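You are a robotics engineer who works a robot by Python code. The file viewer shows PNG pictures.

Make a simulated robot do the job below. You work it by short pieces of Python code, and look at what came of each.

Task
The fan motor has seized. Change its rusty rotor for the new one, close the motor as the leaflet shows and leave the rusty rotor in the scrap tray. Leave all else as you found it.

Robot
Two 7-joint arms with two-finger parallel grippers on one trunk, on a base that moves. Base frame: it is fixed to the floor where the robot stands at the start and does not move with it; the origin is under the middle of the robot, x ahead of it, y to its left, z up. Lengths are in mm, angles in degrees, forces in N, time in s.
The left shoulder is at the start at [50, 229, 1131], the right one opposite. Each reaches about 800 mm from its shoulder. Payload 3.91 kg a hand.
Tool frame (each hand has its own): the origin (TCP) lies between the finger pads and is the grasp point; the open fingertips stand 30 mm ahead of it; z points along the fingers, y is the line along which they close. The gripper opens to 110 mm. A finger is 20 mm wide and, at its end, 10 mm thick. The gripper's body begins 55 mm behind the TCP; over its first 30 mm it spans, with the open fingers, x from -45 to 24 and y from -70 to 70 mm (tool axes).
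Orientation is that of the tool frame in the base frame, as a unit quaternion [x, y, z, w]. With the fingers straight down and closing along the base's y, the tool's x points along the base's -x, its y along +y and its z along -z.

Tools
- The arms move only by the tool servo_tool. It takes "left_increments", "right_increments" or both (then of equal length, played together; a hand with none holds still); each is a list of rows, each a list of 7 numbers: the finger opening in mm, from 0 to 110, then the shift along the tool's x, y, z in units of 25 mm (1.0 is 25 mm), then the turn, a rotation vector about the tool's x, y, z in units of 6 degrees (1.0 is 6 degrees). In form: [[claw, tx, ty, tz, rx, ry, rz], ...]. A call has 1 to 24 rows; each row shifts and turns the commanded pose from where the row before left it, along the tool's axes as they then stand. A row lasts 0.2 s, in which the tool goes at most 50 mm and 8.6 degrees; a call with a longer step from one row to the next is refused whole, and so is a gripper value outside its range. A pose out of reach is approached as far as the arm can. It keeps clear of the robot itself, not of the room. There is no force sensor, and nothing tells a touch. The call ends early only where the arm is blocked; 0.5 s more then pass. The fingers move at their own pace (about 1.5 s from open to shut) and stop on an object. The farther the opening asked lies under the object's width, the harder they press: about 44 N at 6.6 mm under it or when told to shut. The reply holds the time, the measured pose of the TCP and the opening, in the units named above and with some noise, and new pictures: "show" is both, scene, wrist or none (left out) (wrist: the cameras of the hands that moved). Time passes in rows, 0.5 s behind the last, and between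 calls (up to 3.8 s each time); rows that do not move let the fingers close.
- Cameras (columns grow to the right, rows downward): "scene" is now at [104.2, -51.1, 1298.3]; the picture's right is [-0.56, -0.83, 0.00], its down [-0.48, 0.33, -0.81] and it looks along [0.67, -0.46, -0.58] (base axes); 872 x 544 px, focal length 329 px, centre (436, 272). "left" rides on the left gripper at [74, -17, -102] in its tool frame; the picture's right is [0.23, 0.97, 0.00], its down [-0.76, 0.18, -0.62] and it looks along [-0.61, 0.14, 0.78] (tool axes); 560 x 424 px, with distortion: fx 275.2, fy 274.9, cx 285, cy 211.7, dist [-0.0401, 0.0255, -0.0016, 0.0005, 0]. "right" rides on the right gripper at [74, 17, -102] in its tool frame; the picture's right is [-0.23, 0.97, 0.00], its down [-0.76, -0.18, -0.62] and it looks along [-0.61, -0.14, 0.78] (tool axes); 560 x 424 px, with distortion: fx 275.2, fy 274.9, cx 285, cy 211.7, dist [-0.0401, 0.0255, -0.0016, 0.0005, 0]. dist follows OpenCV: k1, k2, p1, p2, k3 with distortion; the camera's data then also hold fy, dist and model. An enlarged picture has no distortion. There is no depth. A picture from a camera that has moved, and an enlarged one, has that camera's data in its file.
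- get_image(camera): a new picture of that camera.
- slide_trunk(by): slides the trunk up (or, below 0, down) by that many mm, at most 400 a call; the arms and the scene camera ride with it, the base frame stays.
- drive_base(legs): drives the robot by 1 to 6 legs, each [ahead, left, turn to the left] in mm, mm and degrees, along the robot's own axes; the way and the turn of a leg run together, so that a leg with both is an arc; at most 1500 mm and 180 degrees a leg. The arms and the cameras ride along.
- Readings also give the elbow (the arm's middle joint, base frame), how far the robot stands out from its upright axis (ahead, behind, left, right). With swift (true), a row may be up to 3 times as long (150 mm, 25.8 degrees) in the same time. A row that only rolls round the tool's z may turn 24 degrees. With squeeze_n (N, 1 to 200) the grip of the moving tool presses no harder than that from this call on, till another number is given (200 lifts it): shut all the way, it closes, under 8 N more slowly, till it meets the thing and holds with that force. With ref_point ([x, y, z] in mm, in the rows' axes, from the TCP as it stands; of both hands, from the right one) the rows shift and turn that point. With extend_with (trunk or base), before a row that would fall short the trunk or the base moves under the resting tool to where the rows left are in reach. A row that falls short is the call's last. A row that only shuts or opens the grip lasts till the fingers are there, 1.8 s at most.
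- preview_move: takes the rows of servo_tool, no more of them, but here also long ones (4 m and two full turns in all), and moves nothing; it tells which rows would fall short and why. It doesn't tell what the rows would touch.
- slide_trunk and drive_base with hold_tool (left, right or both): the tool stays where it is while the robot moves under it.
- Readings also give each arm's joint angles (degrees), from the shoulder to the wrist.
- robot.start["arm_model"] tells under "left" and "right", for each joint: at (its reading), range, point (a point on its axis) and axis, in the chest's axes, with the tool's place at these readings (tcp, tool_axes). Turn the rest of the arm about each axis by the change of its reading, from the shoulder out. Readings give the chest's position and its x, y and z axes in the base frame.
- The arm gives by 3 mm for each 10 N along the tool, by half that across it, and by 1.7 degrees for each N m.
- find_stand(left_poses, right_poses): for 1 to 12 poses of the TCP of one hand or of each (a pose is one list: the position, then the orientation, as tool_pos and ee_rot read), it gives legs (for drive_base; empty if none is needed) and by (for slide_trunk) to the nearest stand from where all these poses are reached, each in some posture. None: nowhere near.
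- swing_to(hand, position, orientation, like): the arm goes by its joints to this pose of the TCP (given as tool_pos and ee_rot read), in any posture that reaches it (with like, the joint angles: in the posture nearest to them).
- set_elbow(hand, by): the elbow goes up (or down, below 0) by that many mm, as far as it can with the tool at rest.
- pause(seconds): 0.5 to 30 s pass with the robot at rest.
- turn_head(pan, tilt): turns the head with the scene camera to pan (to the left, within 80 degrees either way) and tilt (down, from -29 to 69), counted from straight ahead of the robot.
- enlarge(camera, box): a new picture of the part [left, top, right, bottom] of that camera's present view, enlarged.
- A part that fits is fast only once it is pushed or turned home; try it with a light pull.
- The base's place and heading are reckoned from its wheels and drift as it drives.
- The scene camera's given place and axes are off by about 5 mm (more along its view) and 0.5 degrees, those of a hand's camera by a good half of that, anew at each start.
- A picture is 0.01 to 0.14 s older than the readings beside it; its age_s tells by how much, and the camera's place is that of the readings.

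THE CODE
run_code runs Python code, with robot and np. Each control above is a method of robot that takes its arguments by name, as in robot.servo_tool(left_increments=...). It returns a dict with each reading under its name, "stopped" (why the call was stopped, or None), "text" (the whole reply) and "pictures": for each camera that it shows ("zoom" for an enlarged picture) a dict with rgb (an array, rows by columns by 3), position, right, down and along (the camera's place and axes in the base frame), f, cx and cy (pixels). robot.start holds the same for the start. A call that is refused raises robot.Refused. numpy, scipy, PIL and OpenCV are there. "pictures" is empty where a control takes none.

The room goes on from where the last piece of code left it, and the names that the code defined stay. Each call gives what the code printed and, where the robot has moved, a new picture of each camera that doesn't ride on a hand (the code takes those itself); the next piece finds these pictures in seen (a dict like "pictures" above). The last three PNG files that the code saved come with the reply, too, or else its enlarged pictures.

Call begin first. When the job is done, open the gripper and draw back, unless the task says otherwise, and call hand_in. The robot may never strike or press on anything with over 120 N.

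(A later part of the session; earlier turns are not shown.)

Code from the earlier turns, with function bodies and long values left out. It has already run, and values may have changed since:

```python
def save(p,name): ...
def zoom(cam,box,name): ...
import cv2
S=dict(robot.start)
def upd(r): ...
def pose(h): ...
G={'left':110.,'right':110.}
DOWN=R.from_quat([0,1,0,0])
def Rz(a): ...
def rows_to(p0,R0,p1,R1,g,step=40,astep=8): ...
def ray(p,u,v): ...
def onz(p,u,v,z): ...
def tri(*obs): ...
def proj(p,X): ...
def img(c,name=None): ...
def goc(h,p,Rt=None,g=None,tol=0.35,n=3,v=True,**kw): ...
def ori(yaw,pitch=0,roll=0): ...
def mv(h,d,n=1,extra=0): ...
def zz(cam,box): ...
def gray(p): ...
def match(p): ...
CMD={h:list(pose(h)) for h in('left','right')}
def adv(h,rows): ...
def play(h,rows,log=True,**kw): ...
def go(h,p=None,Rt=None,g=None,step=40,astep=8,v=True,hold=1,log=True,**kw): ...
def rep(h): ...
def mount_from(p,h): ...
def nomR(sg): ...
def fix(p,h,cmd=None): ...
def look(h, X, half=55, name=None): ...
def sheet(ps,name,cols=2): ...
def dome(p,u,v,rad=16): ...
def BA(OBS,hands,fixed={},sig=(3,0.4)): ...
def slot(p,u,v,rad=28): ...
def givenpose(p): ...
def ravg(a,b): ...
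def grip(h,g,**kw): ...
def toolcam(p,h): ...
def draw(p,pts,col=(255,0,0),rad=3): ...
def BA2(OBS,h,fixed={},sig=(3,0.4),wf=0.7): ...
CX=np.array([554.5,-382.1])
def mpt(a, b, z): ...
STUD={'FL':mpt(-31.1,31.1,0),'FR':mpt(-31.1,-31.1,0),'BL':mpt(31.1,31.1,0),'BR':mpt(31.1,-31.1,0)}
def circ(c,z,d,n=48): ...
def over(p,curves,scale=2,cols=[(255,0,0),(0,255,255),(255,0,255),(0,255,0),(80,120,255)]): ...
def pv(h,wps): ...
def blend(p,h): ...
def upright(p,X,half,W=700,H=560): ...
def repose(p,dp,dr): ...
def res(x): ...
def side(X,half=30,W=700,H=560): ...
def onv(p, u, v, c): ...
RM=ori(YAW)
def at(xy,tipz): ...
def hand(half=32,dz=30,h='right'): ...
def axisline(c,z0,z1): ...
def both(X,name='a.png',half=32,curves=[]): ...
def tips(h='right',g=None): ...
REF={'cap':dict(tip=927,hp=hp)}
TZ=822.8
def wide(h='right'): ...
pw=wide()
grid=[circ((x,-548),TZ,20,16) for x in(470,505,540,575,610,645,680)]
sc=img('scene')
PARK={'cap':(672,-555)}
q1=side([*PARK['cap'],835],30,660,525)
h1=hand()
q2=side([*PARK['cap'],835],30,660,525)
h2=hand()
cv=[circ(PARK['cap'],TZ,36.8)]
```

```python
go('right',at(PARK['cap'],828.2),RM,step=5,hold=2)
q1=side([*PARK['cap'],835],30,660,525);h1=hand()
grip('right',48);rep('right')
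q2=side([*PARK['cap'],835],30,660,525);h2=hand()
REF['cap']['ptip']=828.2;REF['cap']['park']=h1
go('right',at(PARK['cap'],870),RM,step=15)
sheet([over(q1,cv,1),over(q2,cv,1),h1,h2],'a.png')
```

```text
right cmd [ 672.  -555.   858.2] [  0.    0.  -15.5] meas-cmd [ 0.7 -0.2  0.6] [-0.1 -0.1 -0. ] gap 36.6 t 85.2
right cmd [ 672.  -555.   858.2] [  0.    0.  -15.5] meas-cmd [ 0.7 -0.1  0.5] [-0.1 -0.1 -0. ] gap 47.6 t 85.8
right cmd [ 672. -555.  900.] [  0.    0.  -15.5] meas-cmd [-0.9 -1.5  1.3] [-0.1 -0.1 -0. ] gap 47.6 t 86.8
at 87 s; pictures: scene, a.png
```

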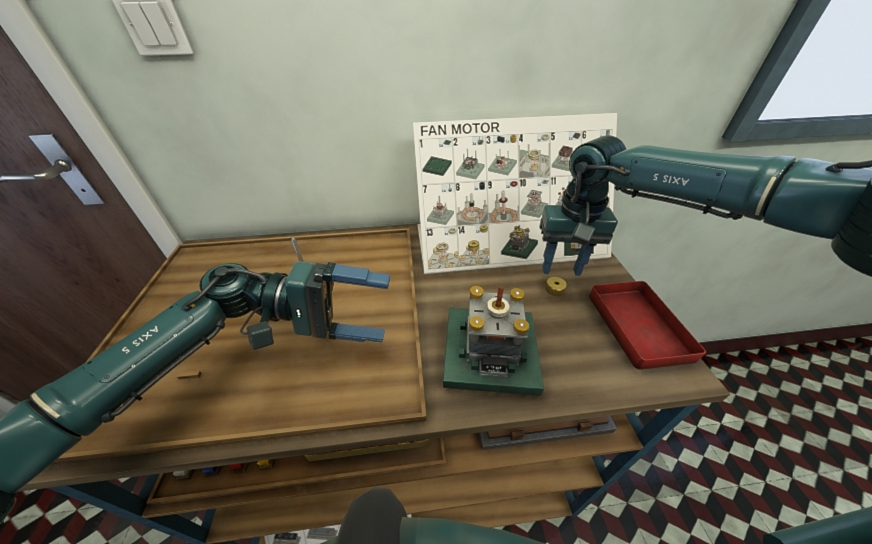

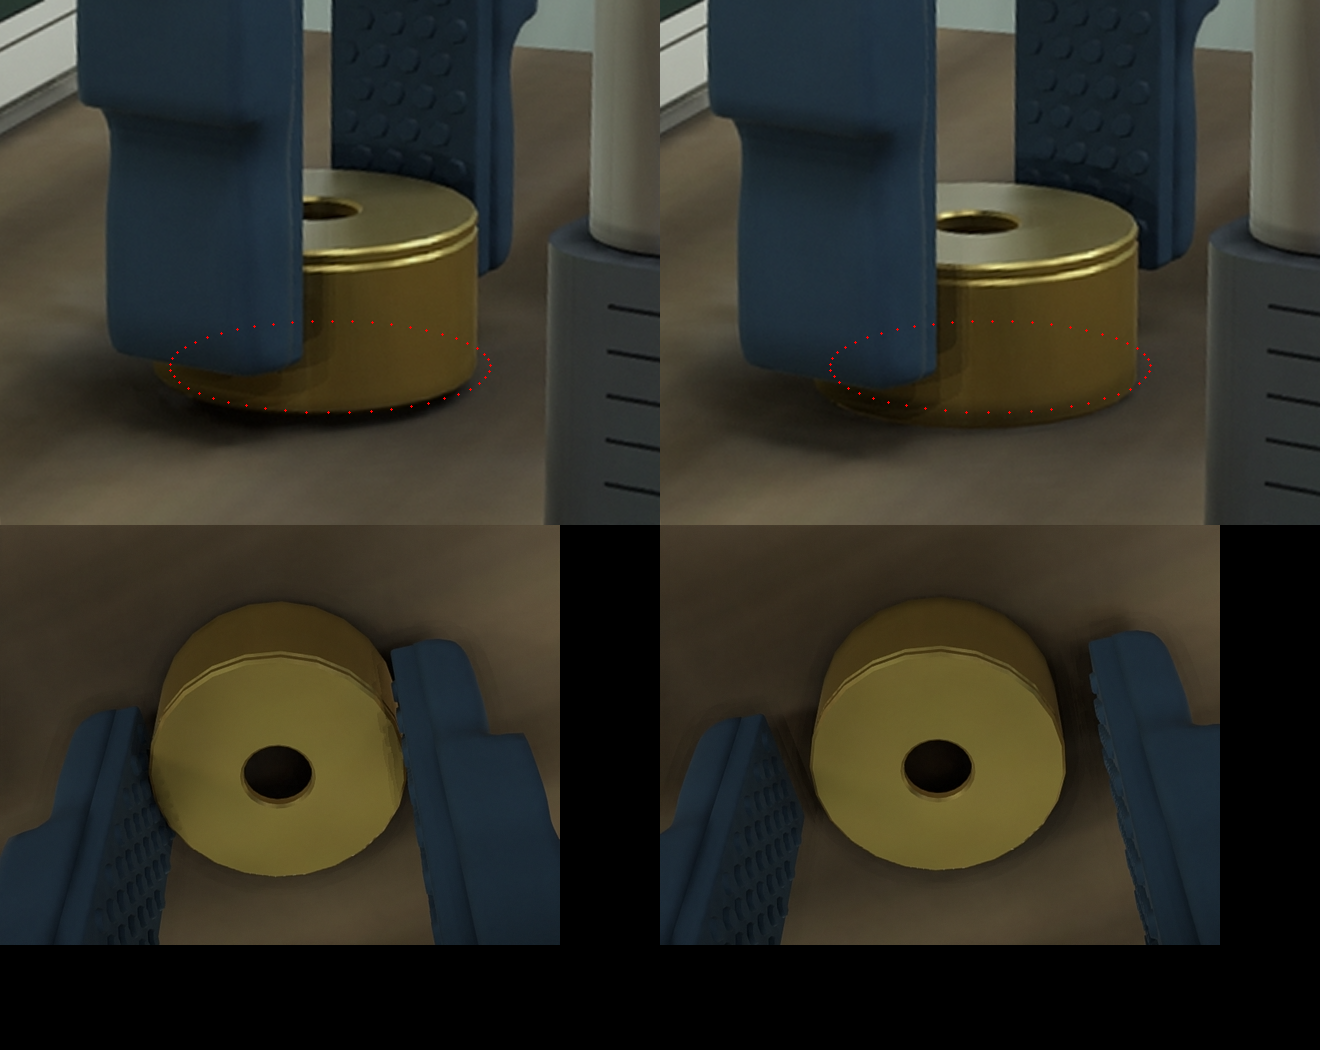

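```python
TZ=820.2;REF['cap']['ptip']=826.9
SAFE=990
def travel(xy,Rt=None,z=SAFE,g=None):
    p=CMD['right'][0]
    if p[2]<z+30-0.1: go('right',at(p[:2],z),step=30,v=False,hold=0,g=g)
    go('right',at(xy,z),Rt if Rt is not None else RM,step=35,v=False,hold=0,g=g)
travel(CX,g=44)
go('right',at(CX,945),RM,step=20,hold=0)
go('right',at(CX,928.5),RM,step=6,hold=2)
s_,hp=both([*CX,935],half=26,curves=[axisline(CX,915,985),tips()])
```

```text
right cmd [ 554.5 -382.1  975. ] [  0.    0.  -15.5] meas-cmd [-1.   0.6 -0.3] [-0.1 -0.1 -0.1] gap 43.7 t 90.8
right cmd [ 554.5 -382.1  958.5] [  0.    0.  -15.5] meas-cmd [-0.1  1.  -0.8] [-0.1 -0.1 -0. ] gap 43.7 t 91.9
at 92 s; pictures: scene, a.png
```

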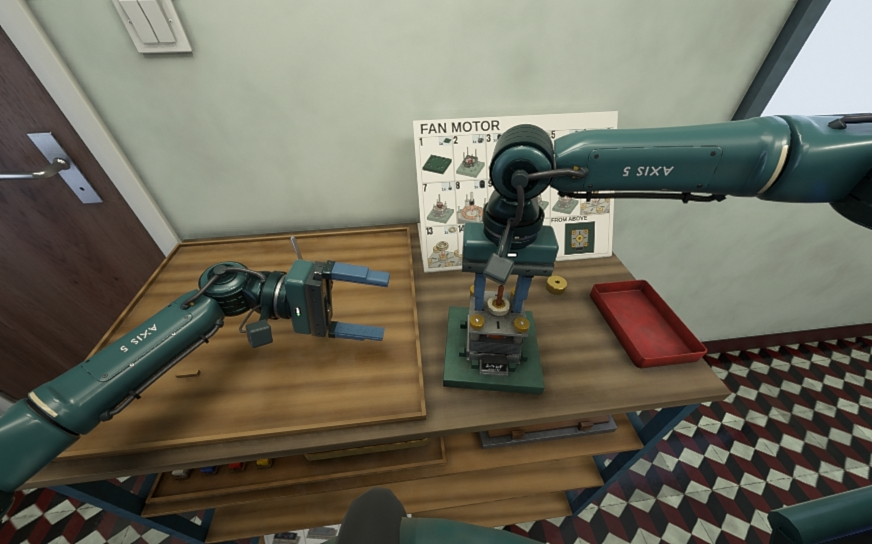

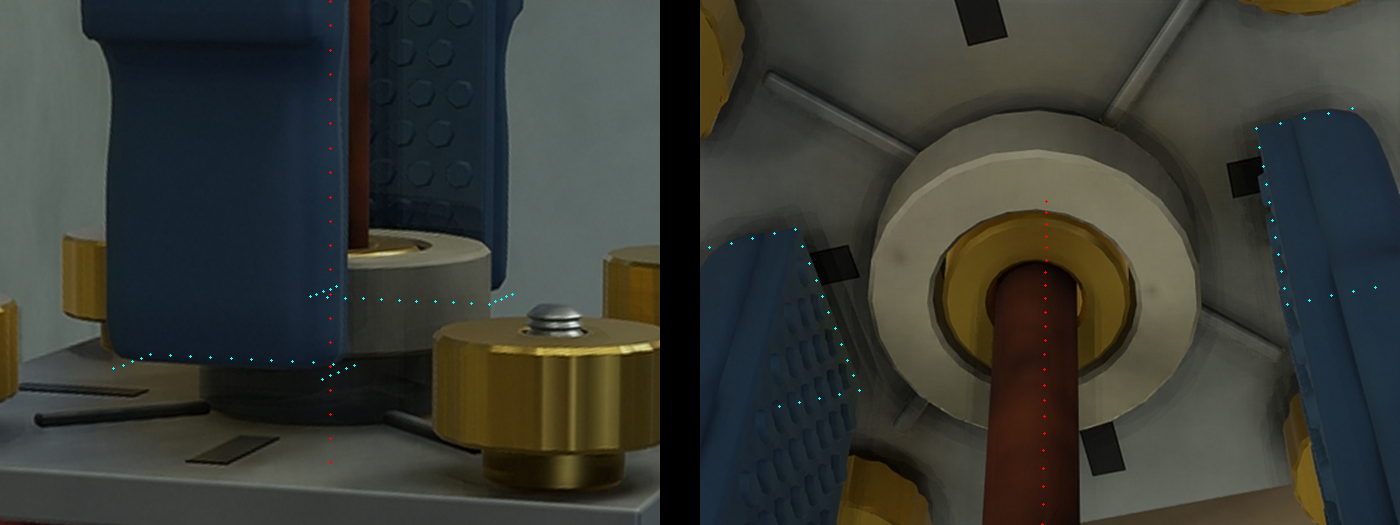

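```python
def fitcirc(p,c,circles,rng=3.0,dz=0,n=72,ret=False):
    # circles: list of (z,d); returns centre xy that maximises the edge strength
    im=cv2.GaussianBlur(p['rgb'].astype(np.float32),(0,0),1.0)
    gx=cv2.Sobel(im,cv2.CV_32F,1,0);gy=cv2.Sobel(im,cv2.CV_32F,0,1)
    rgb=im; fing=(rgb[...,2]>rgb[...,0]*1.35+3); fing=cv2.dilate(fing.astype(np.uint8),np.ones((7,7)))>0
    H,W=fing.shape
    def score(c,ddz=0):
        s=0
        for z,d in circles:
            uv=proj(p,circ(c,z+ddz,d,n));t=np.roll(uv,-1,0)-np.roll(uv,1,0);nn=np.stack([t[:,1],-t[:,0]],1);nn/=np.linalg.norm(nn,axis=1)[:,None]
            ok=(uv[:,0]>1)&(uv[:,0]<W-2)&(uv[:,1]>1)&(uv[:,1]<H-2)
            mx=uv[:,0].astype(np.float32)[None];my=uv[:,1].astype(np.float32)[None]
            a=cv2.remap(gx,mx,my,cv2.INTER_LINEAR)[0];b=cv2.remap(gy,mx,my,cv2.INTER_LINEAR)[0]
            g=np.linalg.norm(a*nn[:,:1]+b*nn[:,1:],axis=1)
            ok[ok]&=~fing[uv[ok,1].astype(int),uv[ok,0].astype(int)]
            s+=np.sqrt(g[ok]).sum()
        return s
    c=np.array(c[:2],float);best=c
    for st,rg in((0.3,rng),(0.06,0.3)):
        a=np.arange(-rg,rg+1e-6,st);cands=[best+[i,j] for i in a for j in a]
        best=cands[int(np.argmax([score(k) for k in cands]))]
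    return (best,score(best)/n/len(circles)) if ret else best
def hcmd(half=28,dz=30,h='right'):
    return look(h,CMD[h][0]+CMD[h][1].apply([0,0,dz]),half)   # camera placed by the commanded pose
hp=hcmd()
for d in(31,31.5,32,32.5):
    print(d,fitcirc(hp,CX,[(936.3-1,d)],ret=True))
for d in(17.4,18,18.6,19.2):
    print(d,fitcirc(hp,CX,[(936.3-1,d)],ret=True))
c=fitcirc(hp,CX,[(935.3,31.5),(935.3,19.2)]);print(c-CX)
sheet([over(hp,[circ(c,935.3,31.5),circ(c,935.3,19.2)],2)],'a.png',1)
```

```text
31 (array([ 553.3 , -383.18]), np.float64(7.36866134402551))
31.5 (array([ 553.6 , -383.24]), np.float64(8.582770177332279))
32 (array([ 553.96, -383.24]), np.float64(10.485556317692868))
32.5 (array([ 554.08, -383.3 ]), np.float64(8.86375918939703))
17.4 (array([ 552.7 , -382.58]), np.float64(7.782808713770574))
18 (array([ 553.06, -382.64]), np.float64(8.978178677503367))
18.6 (array([ 553.48, -382.64]), np.float64(9.748541184389271))
19.2 (array([ 553.36, -383.36]), np.float64(10.20896107778771))
[-1.02 -1.2 ]
at 92 s; pictures: a.png
```

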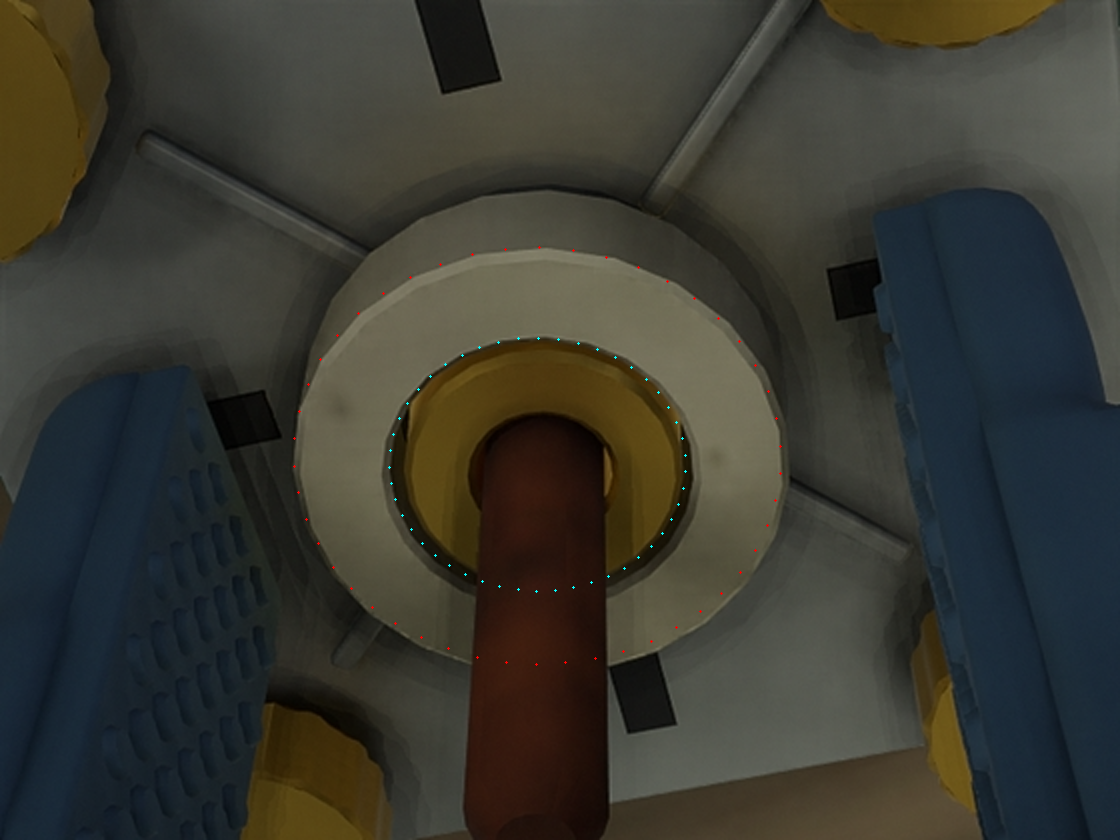

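```python
def centre(circles,hop=3,it=2,tol=0.35,half=28,rng=2.5,h='right'):
    for i in range(it+1):
        p,Rr=CMD[h];hp=hcmd(half,h=h);c,sc_=fitcirc(hp,p[:2],circles,ret=True,rng=rng);e=c-p[:2]
        print('  centre off',np.round(e,2),'score',round(sc_,1))
        if np.linalg.norm(e)<tol or i==it: break
        go(h,[c[0],c[1],p[2]+hop],v=False,hold=0,log=False);go(h,[c[0],c[1],p[2]],v=False,hold=2)
    return c,hp
c,hp=centre([(935.3,32),(935.3,19.6)])
grip('right',0,squeeze_n=10);rep('right')
REF['felt']=dict(tip=928.5,xy=CMD['right'][0][:2].copy(),hp=hcmd())
go('right',at(REF['felt']['xy'],940),RM,step=4,hold=1)
s_,hp=both([*CX,938],half=26,curves=[axisline(CX,915,985)])
```

```text
centre off [-0.58 -1.12] score 11.3
  centre off [-0.1   0.26] score 10.6
right cmd [ 553.9 -383.2  958.5] [  0.    0.  -15.5] meas-cmd [ 0.4  0.6 -0.7] [-0.1 -0.1 -0. ] gap 31.6 t 94.6
right cmd [ 553.9 -383.2  970. ] [  0.    0.  -15.5] meas-cmd [-0.7  1.  -0.5] [-0.1 -0.2 -0. ] gap 31.5 t 95.5
at 96 s; pictures: scene, a.png
```

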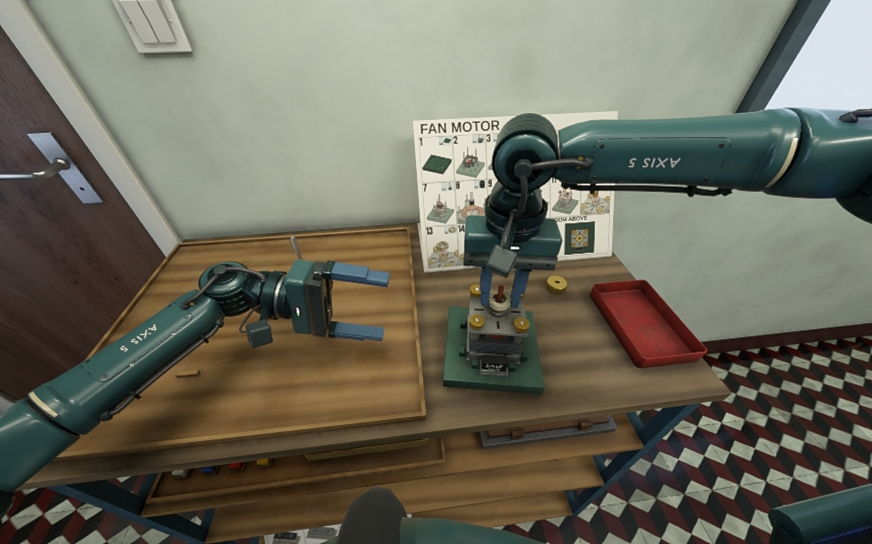

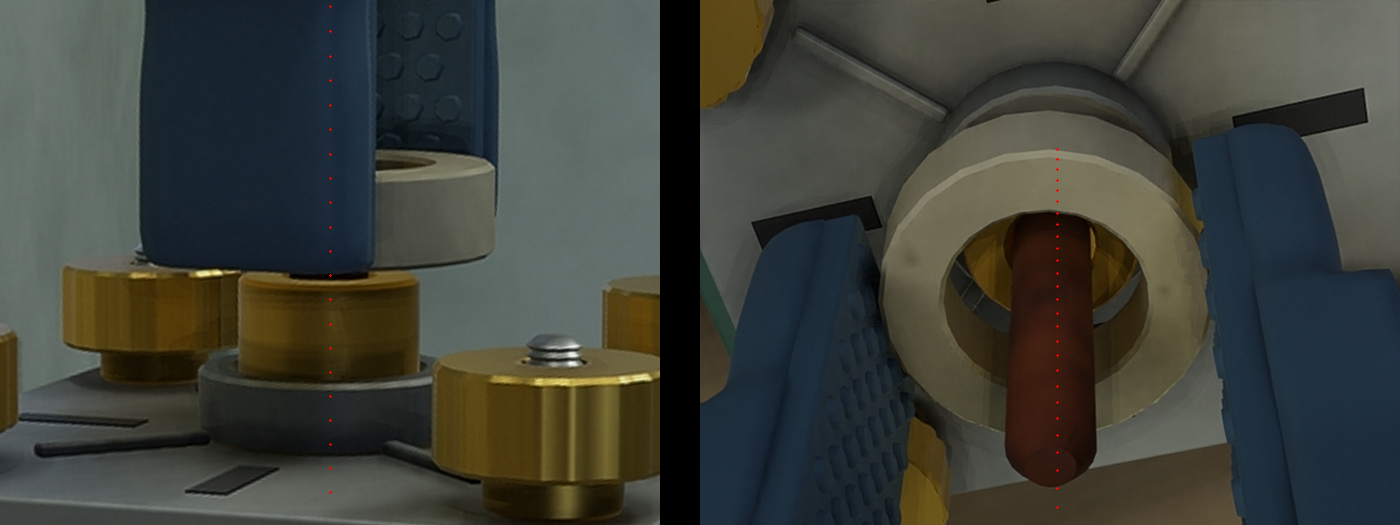

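```python
def park(name,xy,ptip,g,up=860):
    PARK[name]=xy;REF[name]['ptip']=ptip
    travel(xy)
    go('right',at(xy,ptip+25),RM,step=30,v=False,hold=0)
    go('right',at(xy,ptip),RM,step=7,hold=2)
    h1=hcmd(24);grip('right',g);h2=hcmd(24)
    REF[name]['park']=h1
    go('right',at(xy,up),RM,step=12,v=False)
    h3=look('right',[*xy,TZ+5],24)
    sheet([h1,h2,h3],'a.png',3)
go('right',at(REF['felt']['xy'],SAFE),RM,step=10,hold=0)
park('felt',(622,-552),821.2,42)
```

```text
right cmd [ 553.9 -383.2 1020. ] [  0.    0.  -15.5] meas-cmd [-0.1 -0.3  0.7] [-0.1 -0.2 -0.1] gap 31.5 t 96.9
right cmd [ 622.  -552.   851.2] [  0.    0.  -15.5] meas-cmd [-1.3 -1.   0.9] [-0.1 -0.1 -0. ] gap 31.5 t 101.1
at 103 s; pictures: scene, a.png
```

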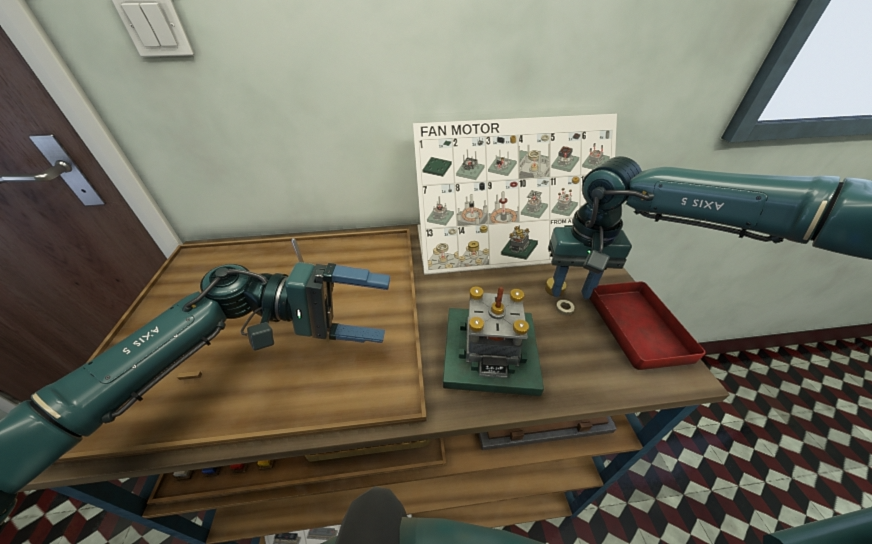

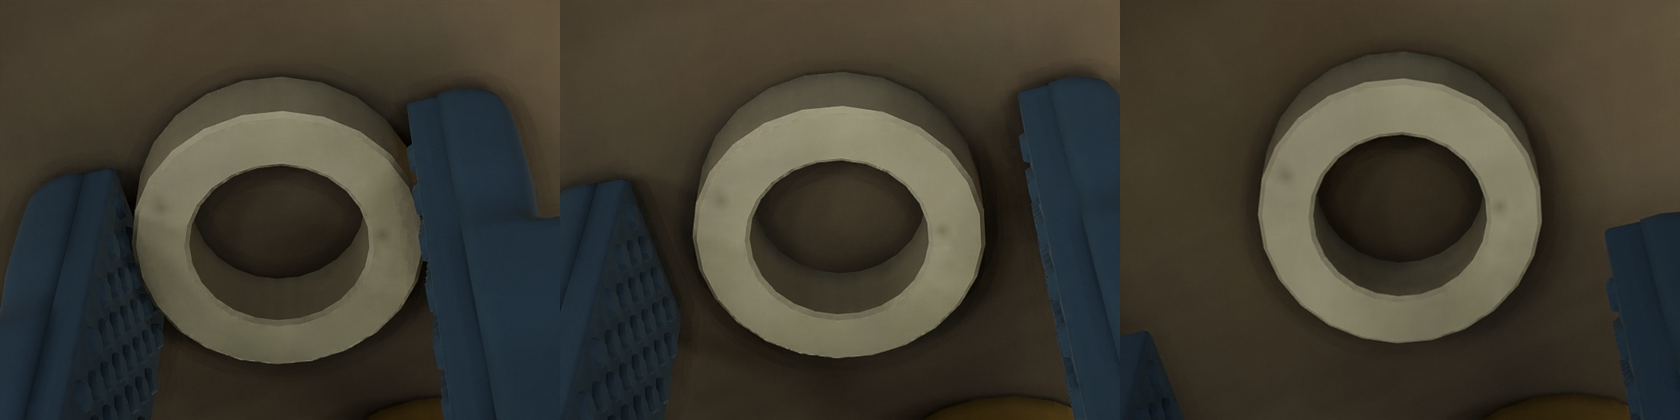

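```python
REF['felt']['ptip']=820.3
CH=np.array([553.9,-383.0])  # the axis, in commanded terms
travel(CH,g=30)
go('right',at(CH,945),RM,step=20,hold=0)
go('right',at(CH,929),RM,step=6,hold=2)
c,hp=centre([(935.4,17.4),(935.4,9.4)],half=22)
cv=[circ(c,935.4,17.4),circ(c,935.4,9.4)]
sheet([side([*CX,935],22,660,525),over(hp,cv,1.25)],'a.png')
```

```text
right cmd [ 553.9 -383.   975. ] [  0.    0.  -15.5] meas-cmd [ 0.2 -0.7  0.3] [-0.1  0.1 -0. ] gap 30.7 t 106.9
right cmd [ 553.9 -383.   959. ] [  0.    0.  -15.5] meas-cmd [-0.1  0.1  0.7] [-0.1  0.1 -0. ] gap 30.7 t 108.0
  centre off [0.86 0.62] score 7.4
  centre off [-0.04 -0.4 ] score 7.1
  centre off [-0.22  0.8 ] score 7.8
at 110 s; pictures: scene, a.png
```

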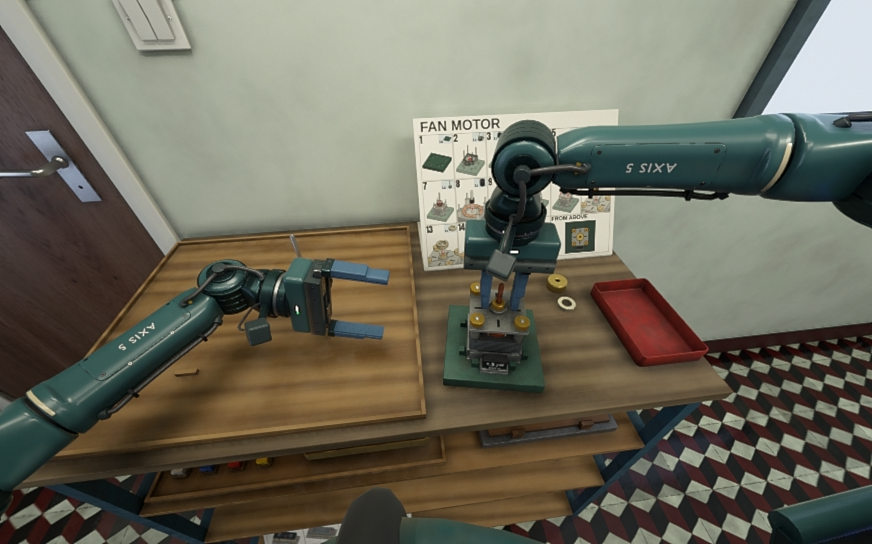

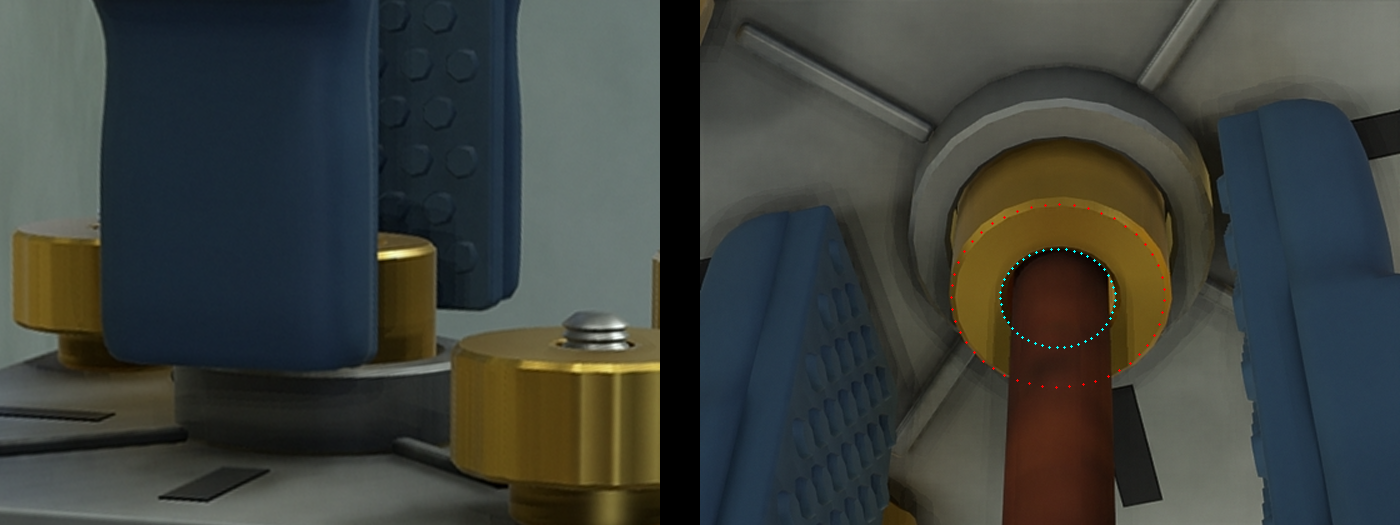

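```python
p=CMD['right'][0].copy();p[1]+=0.45
go('right',p+[0,0,3],v=False,hold=0);go('right',p,v=False,hold=2)
grip('right',0,squeeze_n=12);rep('right')
REF['bush']=dict(tip=929,xy=p[:2].copy(),hp=hcmd())
go('right',at(p,934),RM,step=2.5,hold=1)
s1=side([*CX,938],24,660,525)
go('right',at(p,948),RM,step=4,hold=1)
s2=side([*CX,938],24,660,525)
sheet([s1,s2,hcmd(24)],'a.png',3)
```

```text
right cmd [ 554.7 -382.3  959. ] [  0.    0.  -15.5] meas-cmd [-0.5 -2.6 -0.3] [-0.1  0.1 -0. ] gap 17.4 t 113.0
right cmd [ 554.7 -382.3  964. ] [  0.    0.  -15.5] meas-cmd [-0.7 -0.6 -1.2] [-0.1  0.1 -0. ] gap 17.2 t 113.7
right cmd [ 554.7 -382.3  978. ] [  0.    0.  -15.5] meas-cmd [ 0.6 -0.8  0.5] [-0.1  0.1 -0. ] gap 17.2 t 114.9
at 115 s; pictures: scene, a.png
```

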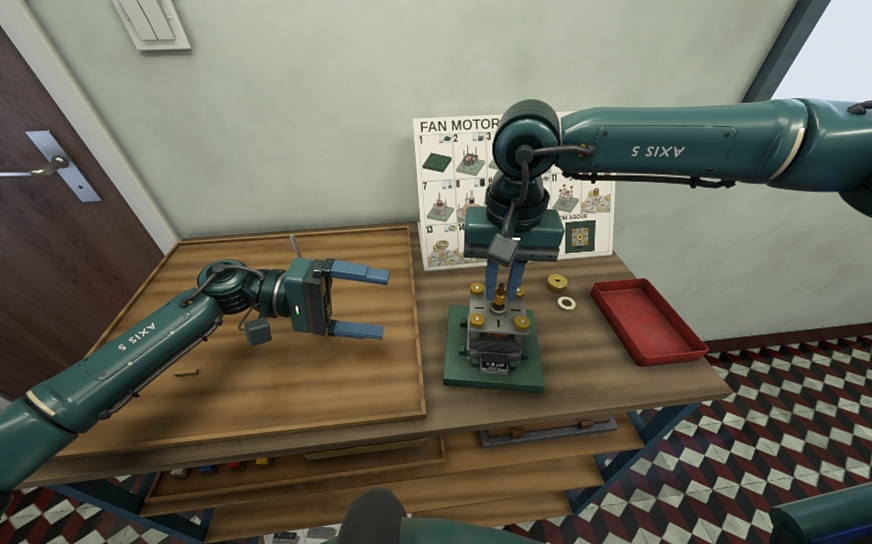

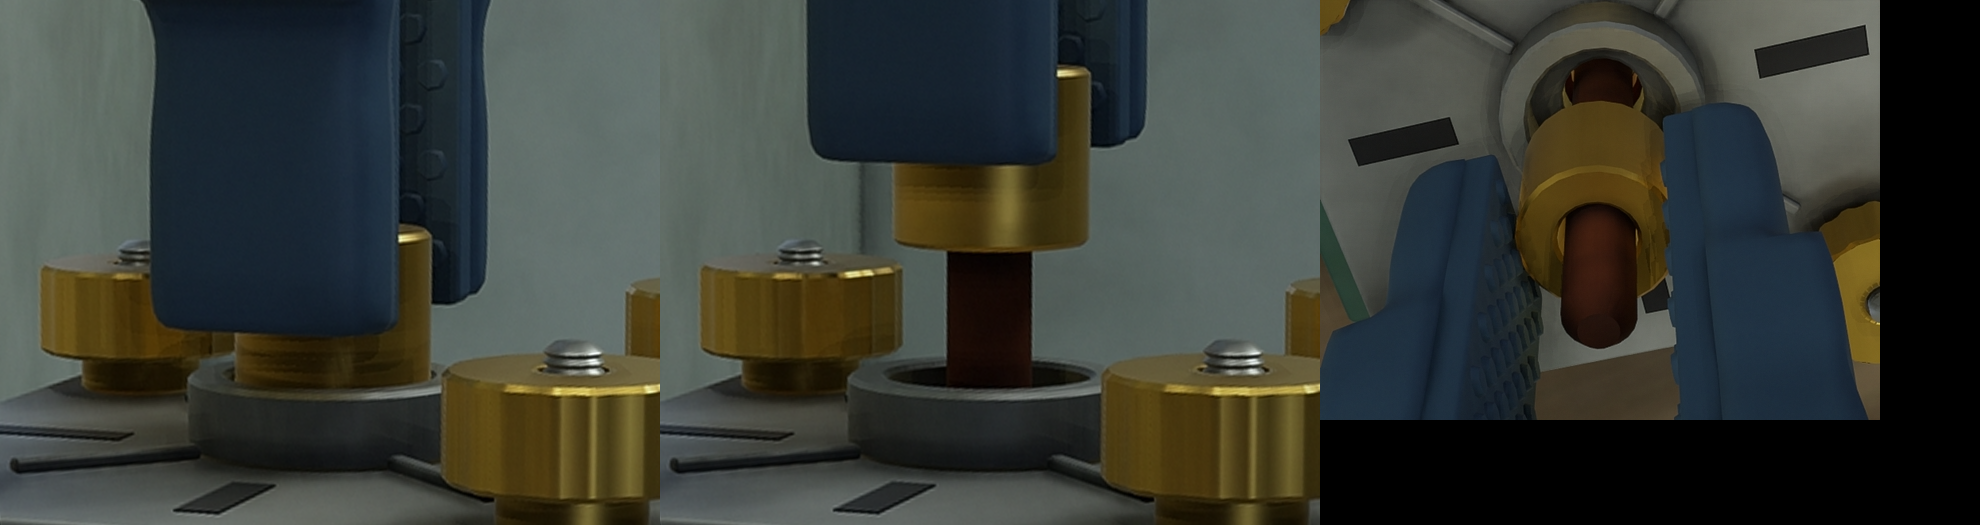

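```python
go('right',at(REF['bush']['xy'],SAFE+3),RM,step=6,hold=0)
park('bush',(583,-549),828.2,28)
```

```text
right cmd [ 554.7 -382.3 1023. ] [  0.    0.  -15.5] meas-cmd [ 0.1 -1.7 -0.7] [-0.1  0.1 -0. ] gap 17.2 t 116.8
right cmd [ 583.  -549.   858.2] [  0.    0.  -15.5] meas-cmd [-0.2 -1.2  0.4] [-0.1  0.1 -0. ] gap 17.2 t 121.3
at 123 s; pictures: scene, a.png
```

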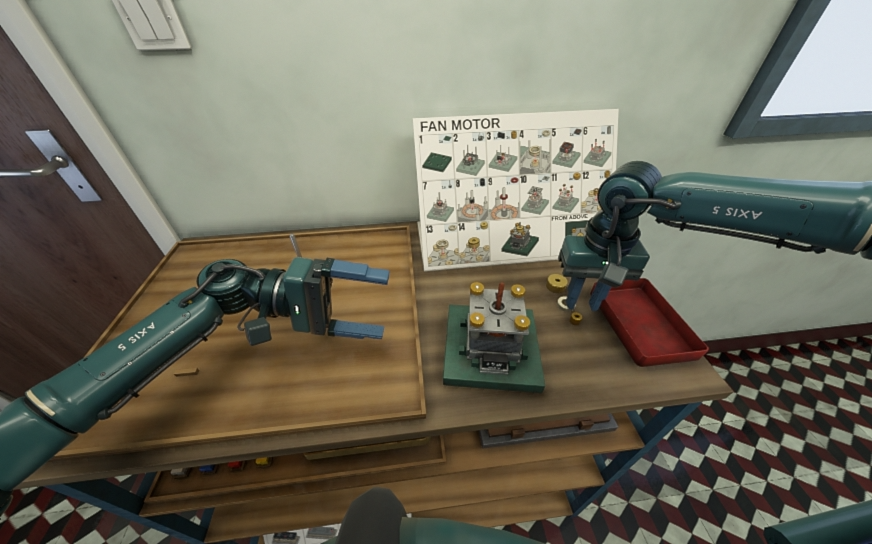

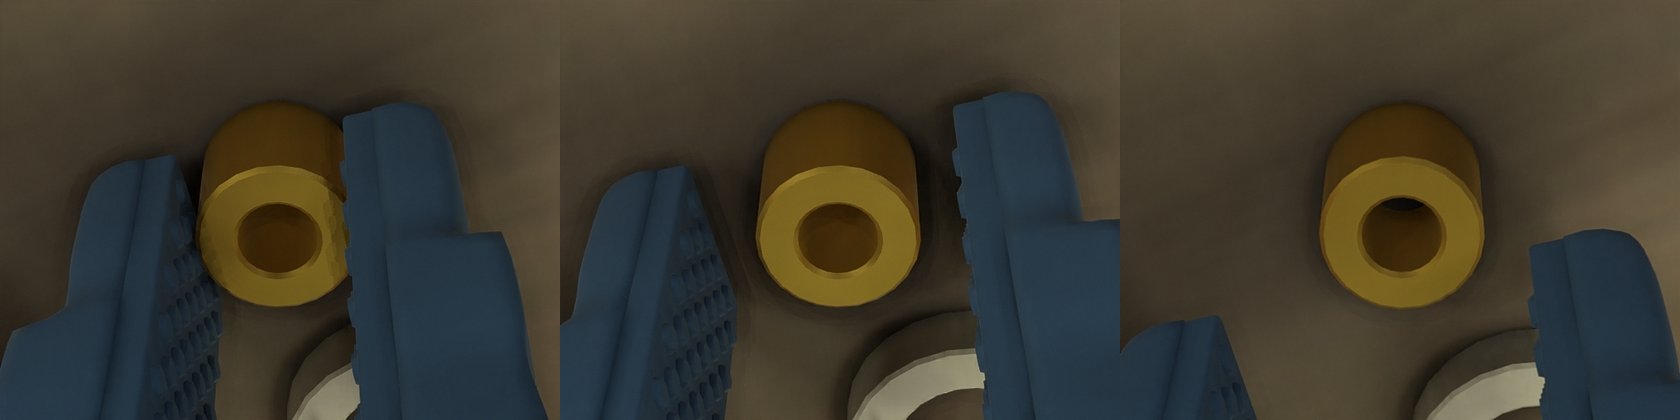

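```python
def spin(yaw,dz=0,h='right',rate=20,hold=1,v=False,g=None):
    # pure roll about the tool's axis by yaw (base sense, + = anticlockwise from above)
    if g is not None: G[h]=g
    if dz: n=int(np.ceil(abs(yaw)/min(rate,8.4)))
    else: n=int(np.ceil(abs(yaw)/rate))
    rows=[[float(G[h]),0,0,-dz/n/25,0,0,-yaw/n/6]]*n+[[float(G[h]),0,0,0,0,0,0]]*hold
    r=play(h,rows,log=False)
    if v: rep(h)
    return r
def yawof(h='right'): return (CMD[h][1]*DOWN.inv()).as_euler('xyz',degrees=True)[2]
NUTC=[(932.3,19.8),(932.3,6.4)]
xy=STUD['FL'][:2]
travel(xy,g=30)
go('right',at(xy,945),RM,step=20,hold=0)
go('right',at(xy,925),RM,step=6,hold=2)
hp=hcmd(20)
for d in(18.5,19,19.5,20,20.5,21): print(d,fitcirc(hp,xy,[(932.3,d)],ret=True))
for d in(5,5.5,6,6.5,7): print(d,fitcirc(hp,xy,[(932.3,d)],ret=True))
c=fitcirc(hp,xy,NUTC);print(c-xy)
sheet([side([*xy,932],20,660,525),over(hp,[circ(c,*k) for k in NUTC],1.25)],'a.png')
```

```text
right cmd [ 532.8 -343.8  975. ] [  0.    0.  -15.5] meas-cmd [ 0.6 -0.2  0.1] [-0.2  0.  -0. ] gap 30.4 t 127.4
right cmd [ 532.8 -343.8  955. ] [  0.    0.  -15.5] meas-cmd [-0.3 -1.3 -1.6] [-0.2  0.  -0. ] gap 30.4 t 128.7
18.5 (array([ 534.0422064 , -345.01997941]), np.float64(4.288963236049412))
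19 (array([ 533.8622064 , -344.77997941]), np.float64(4.536015999859284))
19.5 (array([ 534.1022064 , -343.51997941]), np.float64(5.1515785077414336))
20 (array([ 533.8022064 , -343.69997941]), np.float64(6.254224287172317))
20.5 (array([ 533.5622064 , -343.87997941]), np.float64(9.069168161768527))
21 (array([ 533.2622064 , -343.93997941]), np.float64(8.780571399771373))
5 (array([ 534.4022064 , -344.29997941]), np.float64(12.62880546353657))
5.5 (array([ 534.4022064 , -344.47997941]), np.float64(10.634702436498763))
6 (array([ 533.9822064 , -343.69997941]), np.float64(10.016229896894215))
6.5 (array([ 533.8022064 , -343.93997941]), np.float64(9.193396175824901))
7 (array([ 534.3422064 , -343.27997941]), np.float64(8.525204144091102))
[1.26 0.24]
at 129 s; pictures: scene, a.png
```

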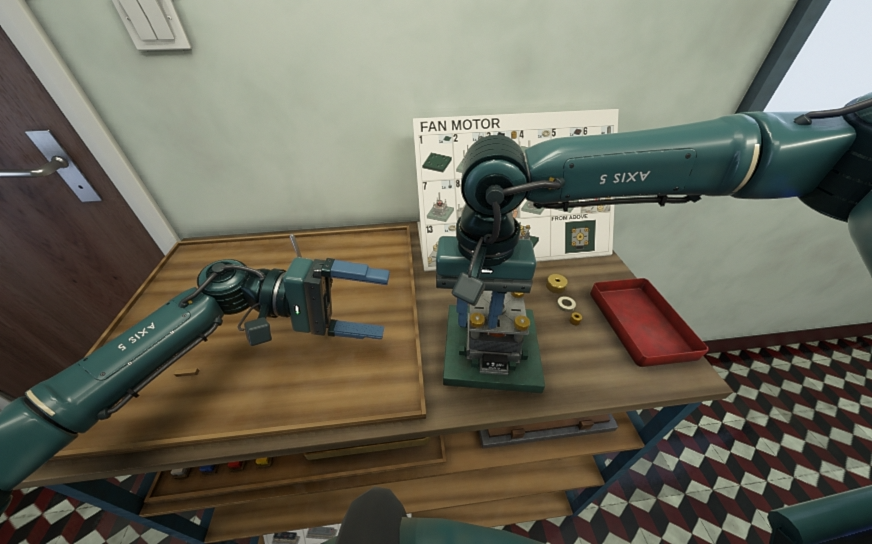

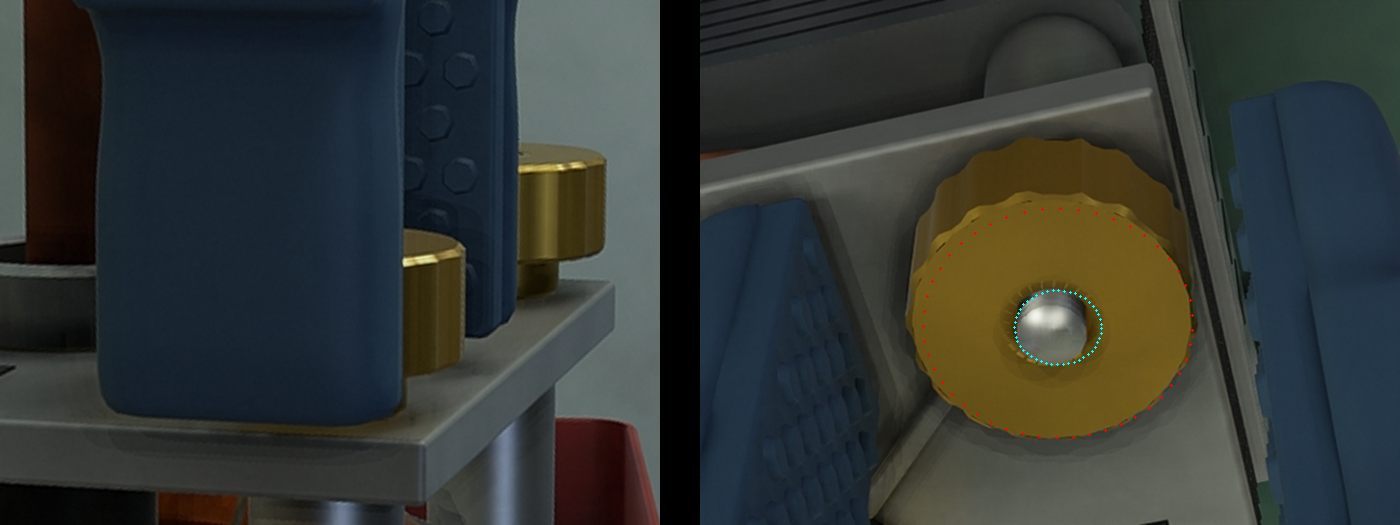

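```python
NUTC=[(932.3,20.7)]
go('right',at(xy+[0.4,0],927),RM,hold=2,v=False);go('right',at(xy+[0.4,0],925),RM,hold=2)
meas=[];ims=[]
for dy in(0,-90,-90,-60):
    if dy: spin(dy,hold=2)
    hp=hcmd(20);c,sc_=fitcirc(hp,xy,NUTC,ret=True);e=c-CMD['right'][0][:2]
    et=CMD['right'][1].inv().apply([*e,0])
    print(round(yawof(),1),np.round(e,2),'tool',np.round(et,2),round(sc_,1),S['right_joint angles'],S['chest position'])
    meas.append((yawof(),e));ims.append(over(hp,[circ(c,*NUTC[0])],1))
sheet(ims,'a.png',2)
```

```text
right cmd [ 533.2 -343.8  955. ] [  0.    0.  -15.5] meas-cmd [-0.7 -0.3 -1.8] [-0.2  0.  -0. ] gap 30.4 t 130.1
-15.5 [ 0.74 -0.18] tool [-0.76  0.02  0.  ] 8.3 [103.0, 37.4, -102.0, 112.5, -81.9, 82.5, -91.2] [126.5, -222.1, 1126.0]
-105.5 [-1.78 -0.72] tool [-1.17 -1.52  0.  ] 10.2 [105.9, 36.6, -105.5, 112.0, -80.0, 80.0, -1.8] [125.1, -223.1, 1127.4]
164.5 [-1.6   1.14] tool [-1.85 -0.67  0.  ] 8.4 [110.2, 35.6, -110.8, 112.4, -77.9, 76.1, 87.9] [126.8, -222.9, 1128.4]
104.5 [-0.4   1.74] tool [-1.78 -0.05  0.  ] 10.6 [114.7, 34.0, -116.0, 112.4, -74.8, 72.3, 147.1] [127.6, -220.8, 1126.4]
at 134 s; pictures: scene, a.png
```

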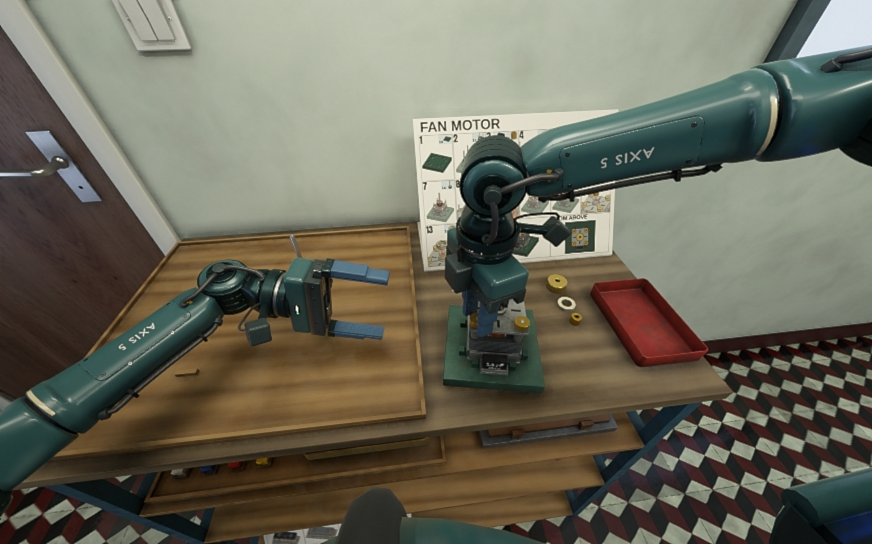

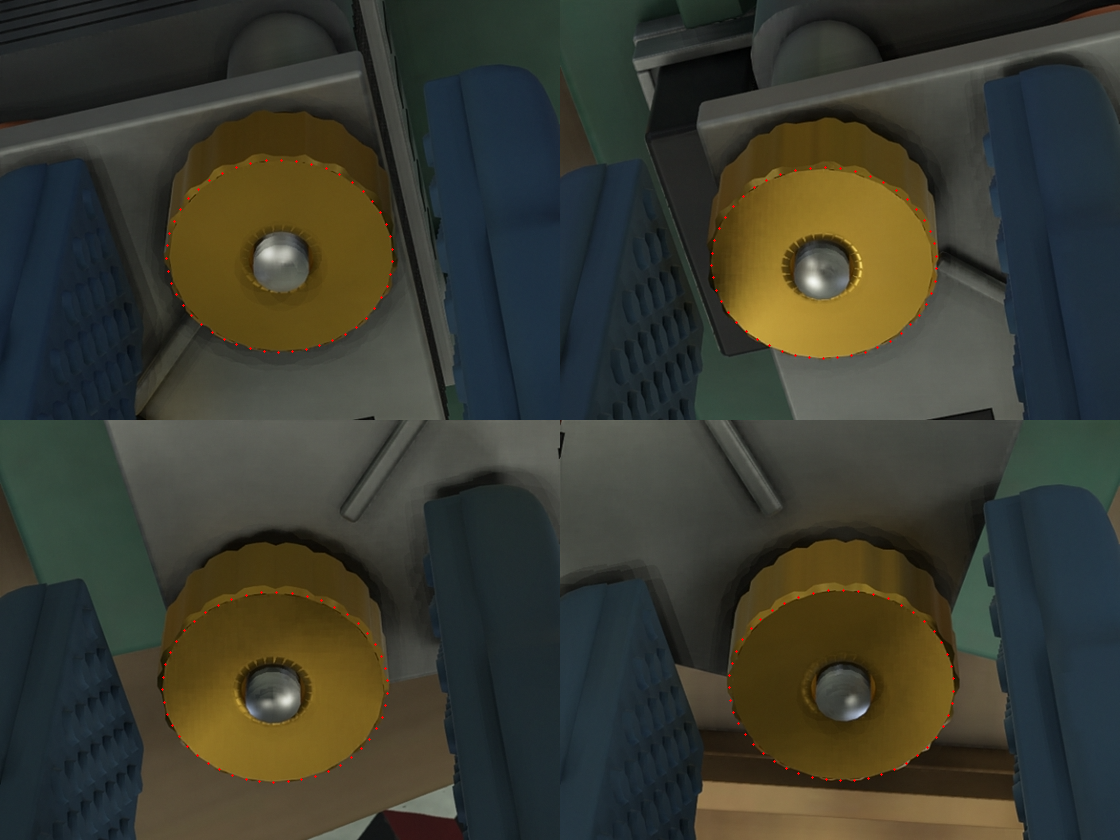

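```python
NUTC=[(934.5,20.4)]
c,hp=centre(NUTC,half=20,it=1)
def sview(): return side([*CX,915],48,760,560)
s0=sview()
grip('right',0,squeeze_n=30);rep('right')
s1=sview();h1=hcmd(30)
spin(40,rate=8,hold=2,v=True)
s2=sview();h2=hcmd(30)
sheet([s0,s2,h1,h2],'a.png',2)
```

```text
centre off [-0.4   0.38] score 10.0
  centre off [0.62 0.02] score 10.1
right cmd [ 532.8 -343.4  955. ] [  0.    0.  104.5] meas-cmd [-0.7 -1.4 -0.5] [-0.2 -0.  -0.1] gap 19.9 t 136.3
right cmd [ 532.8 -343.4  955. ] [  0.    0.  144.5] meas-cmd [-0.5 -1.3 -0.5] [0.  0.  0.1] gap 19.9 t 137.8
at 138 s; pictures: scene, a.png
```

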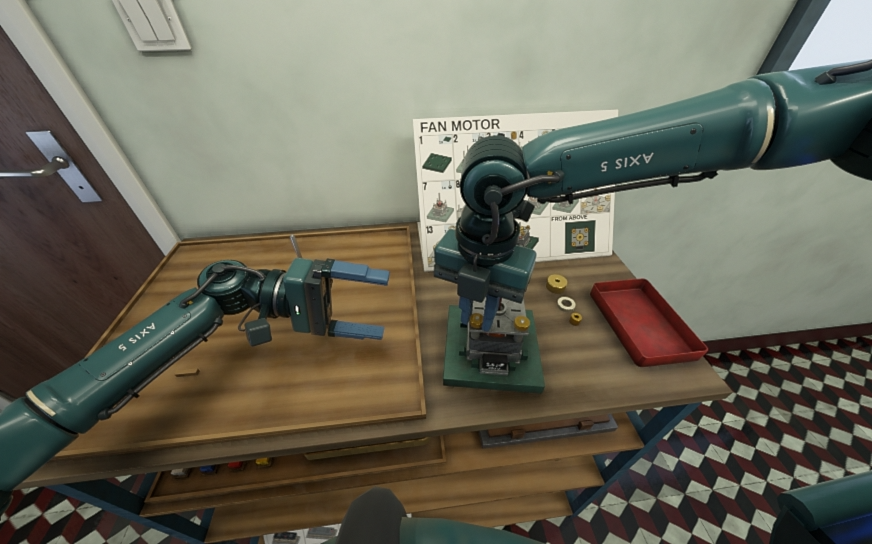

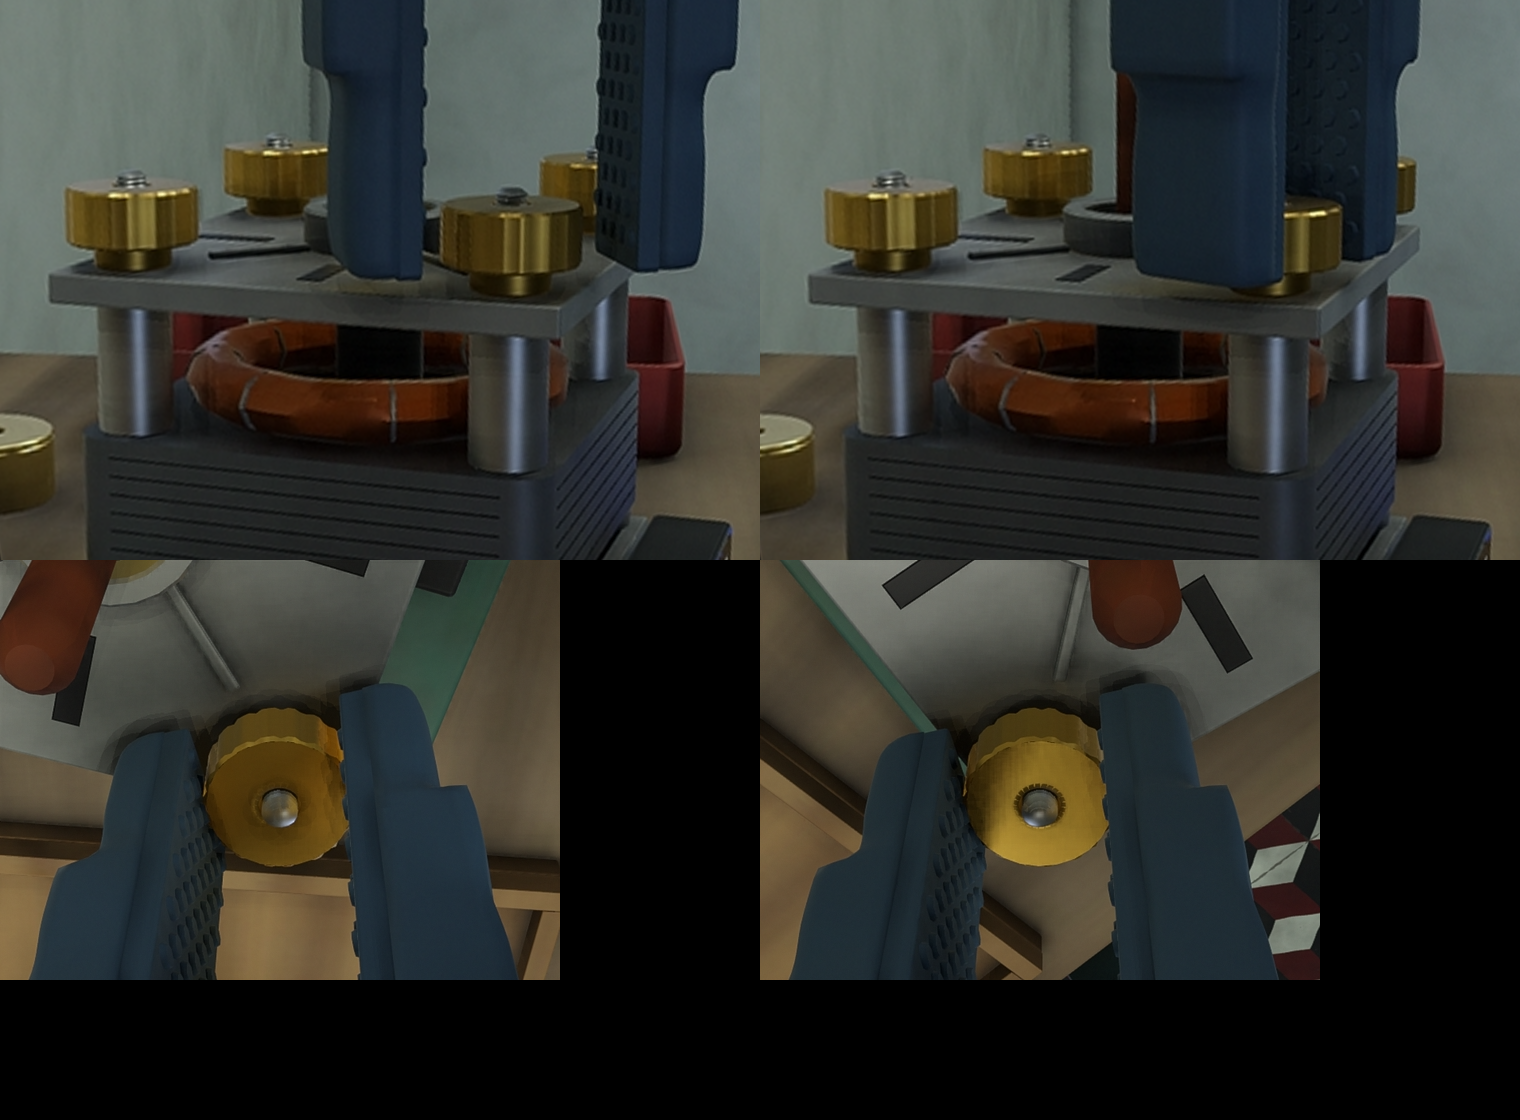

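```python
def nutview(xy,z=930): return side([*xy[:2],z],14,500,500)
spin(140,rate=14,hold=2,v=True)   # yaw -75: fingers stand left and right in the side view
a=nutview(xy);h1=hcmd(18)
spin(90,rate=14,hold=2,v=True)
b=nutview(xy);h2=hcmd(18);print(S['right_joint angles'])
sheet([a,b,h1,h2],'a.png',2)
```

```text
right cmd [ 532.8 -343.4  955. ] [  0.    0.  -75.5] meas-cmd [-0.6 -0.5 -0.2] [0.  0.  0.4] gap 19.9 t 140.3
right cmd [ 532.8 -343.4  955. ] [ 0.   0.  14.5] meas-cmd [-0.6 -0.9  0. ] [-0.   0.1  0.2] gap 19.9 t 142.2
[102.0, 37.5, -100.8, 112.3, -82.3, 83.3, -121.4]
at 142 s; pictures: scene, a.png
```

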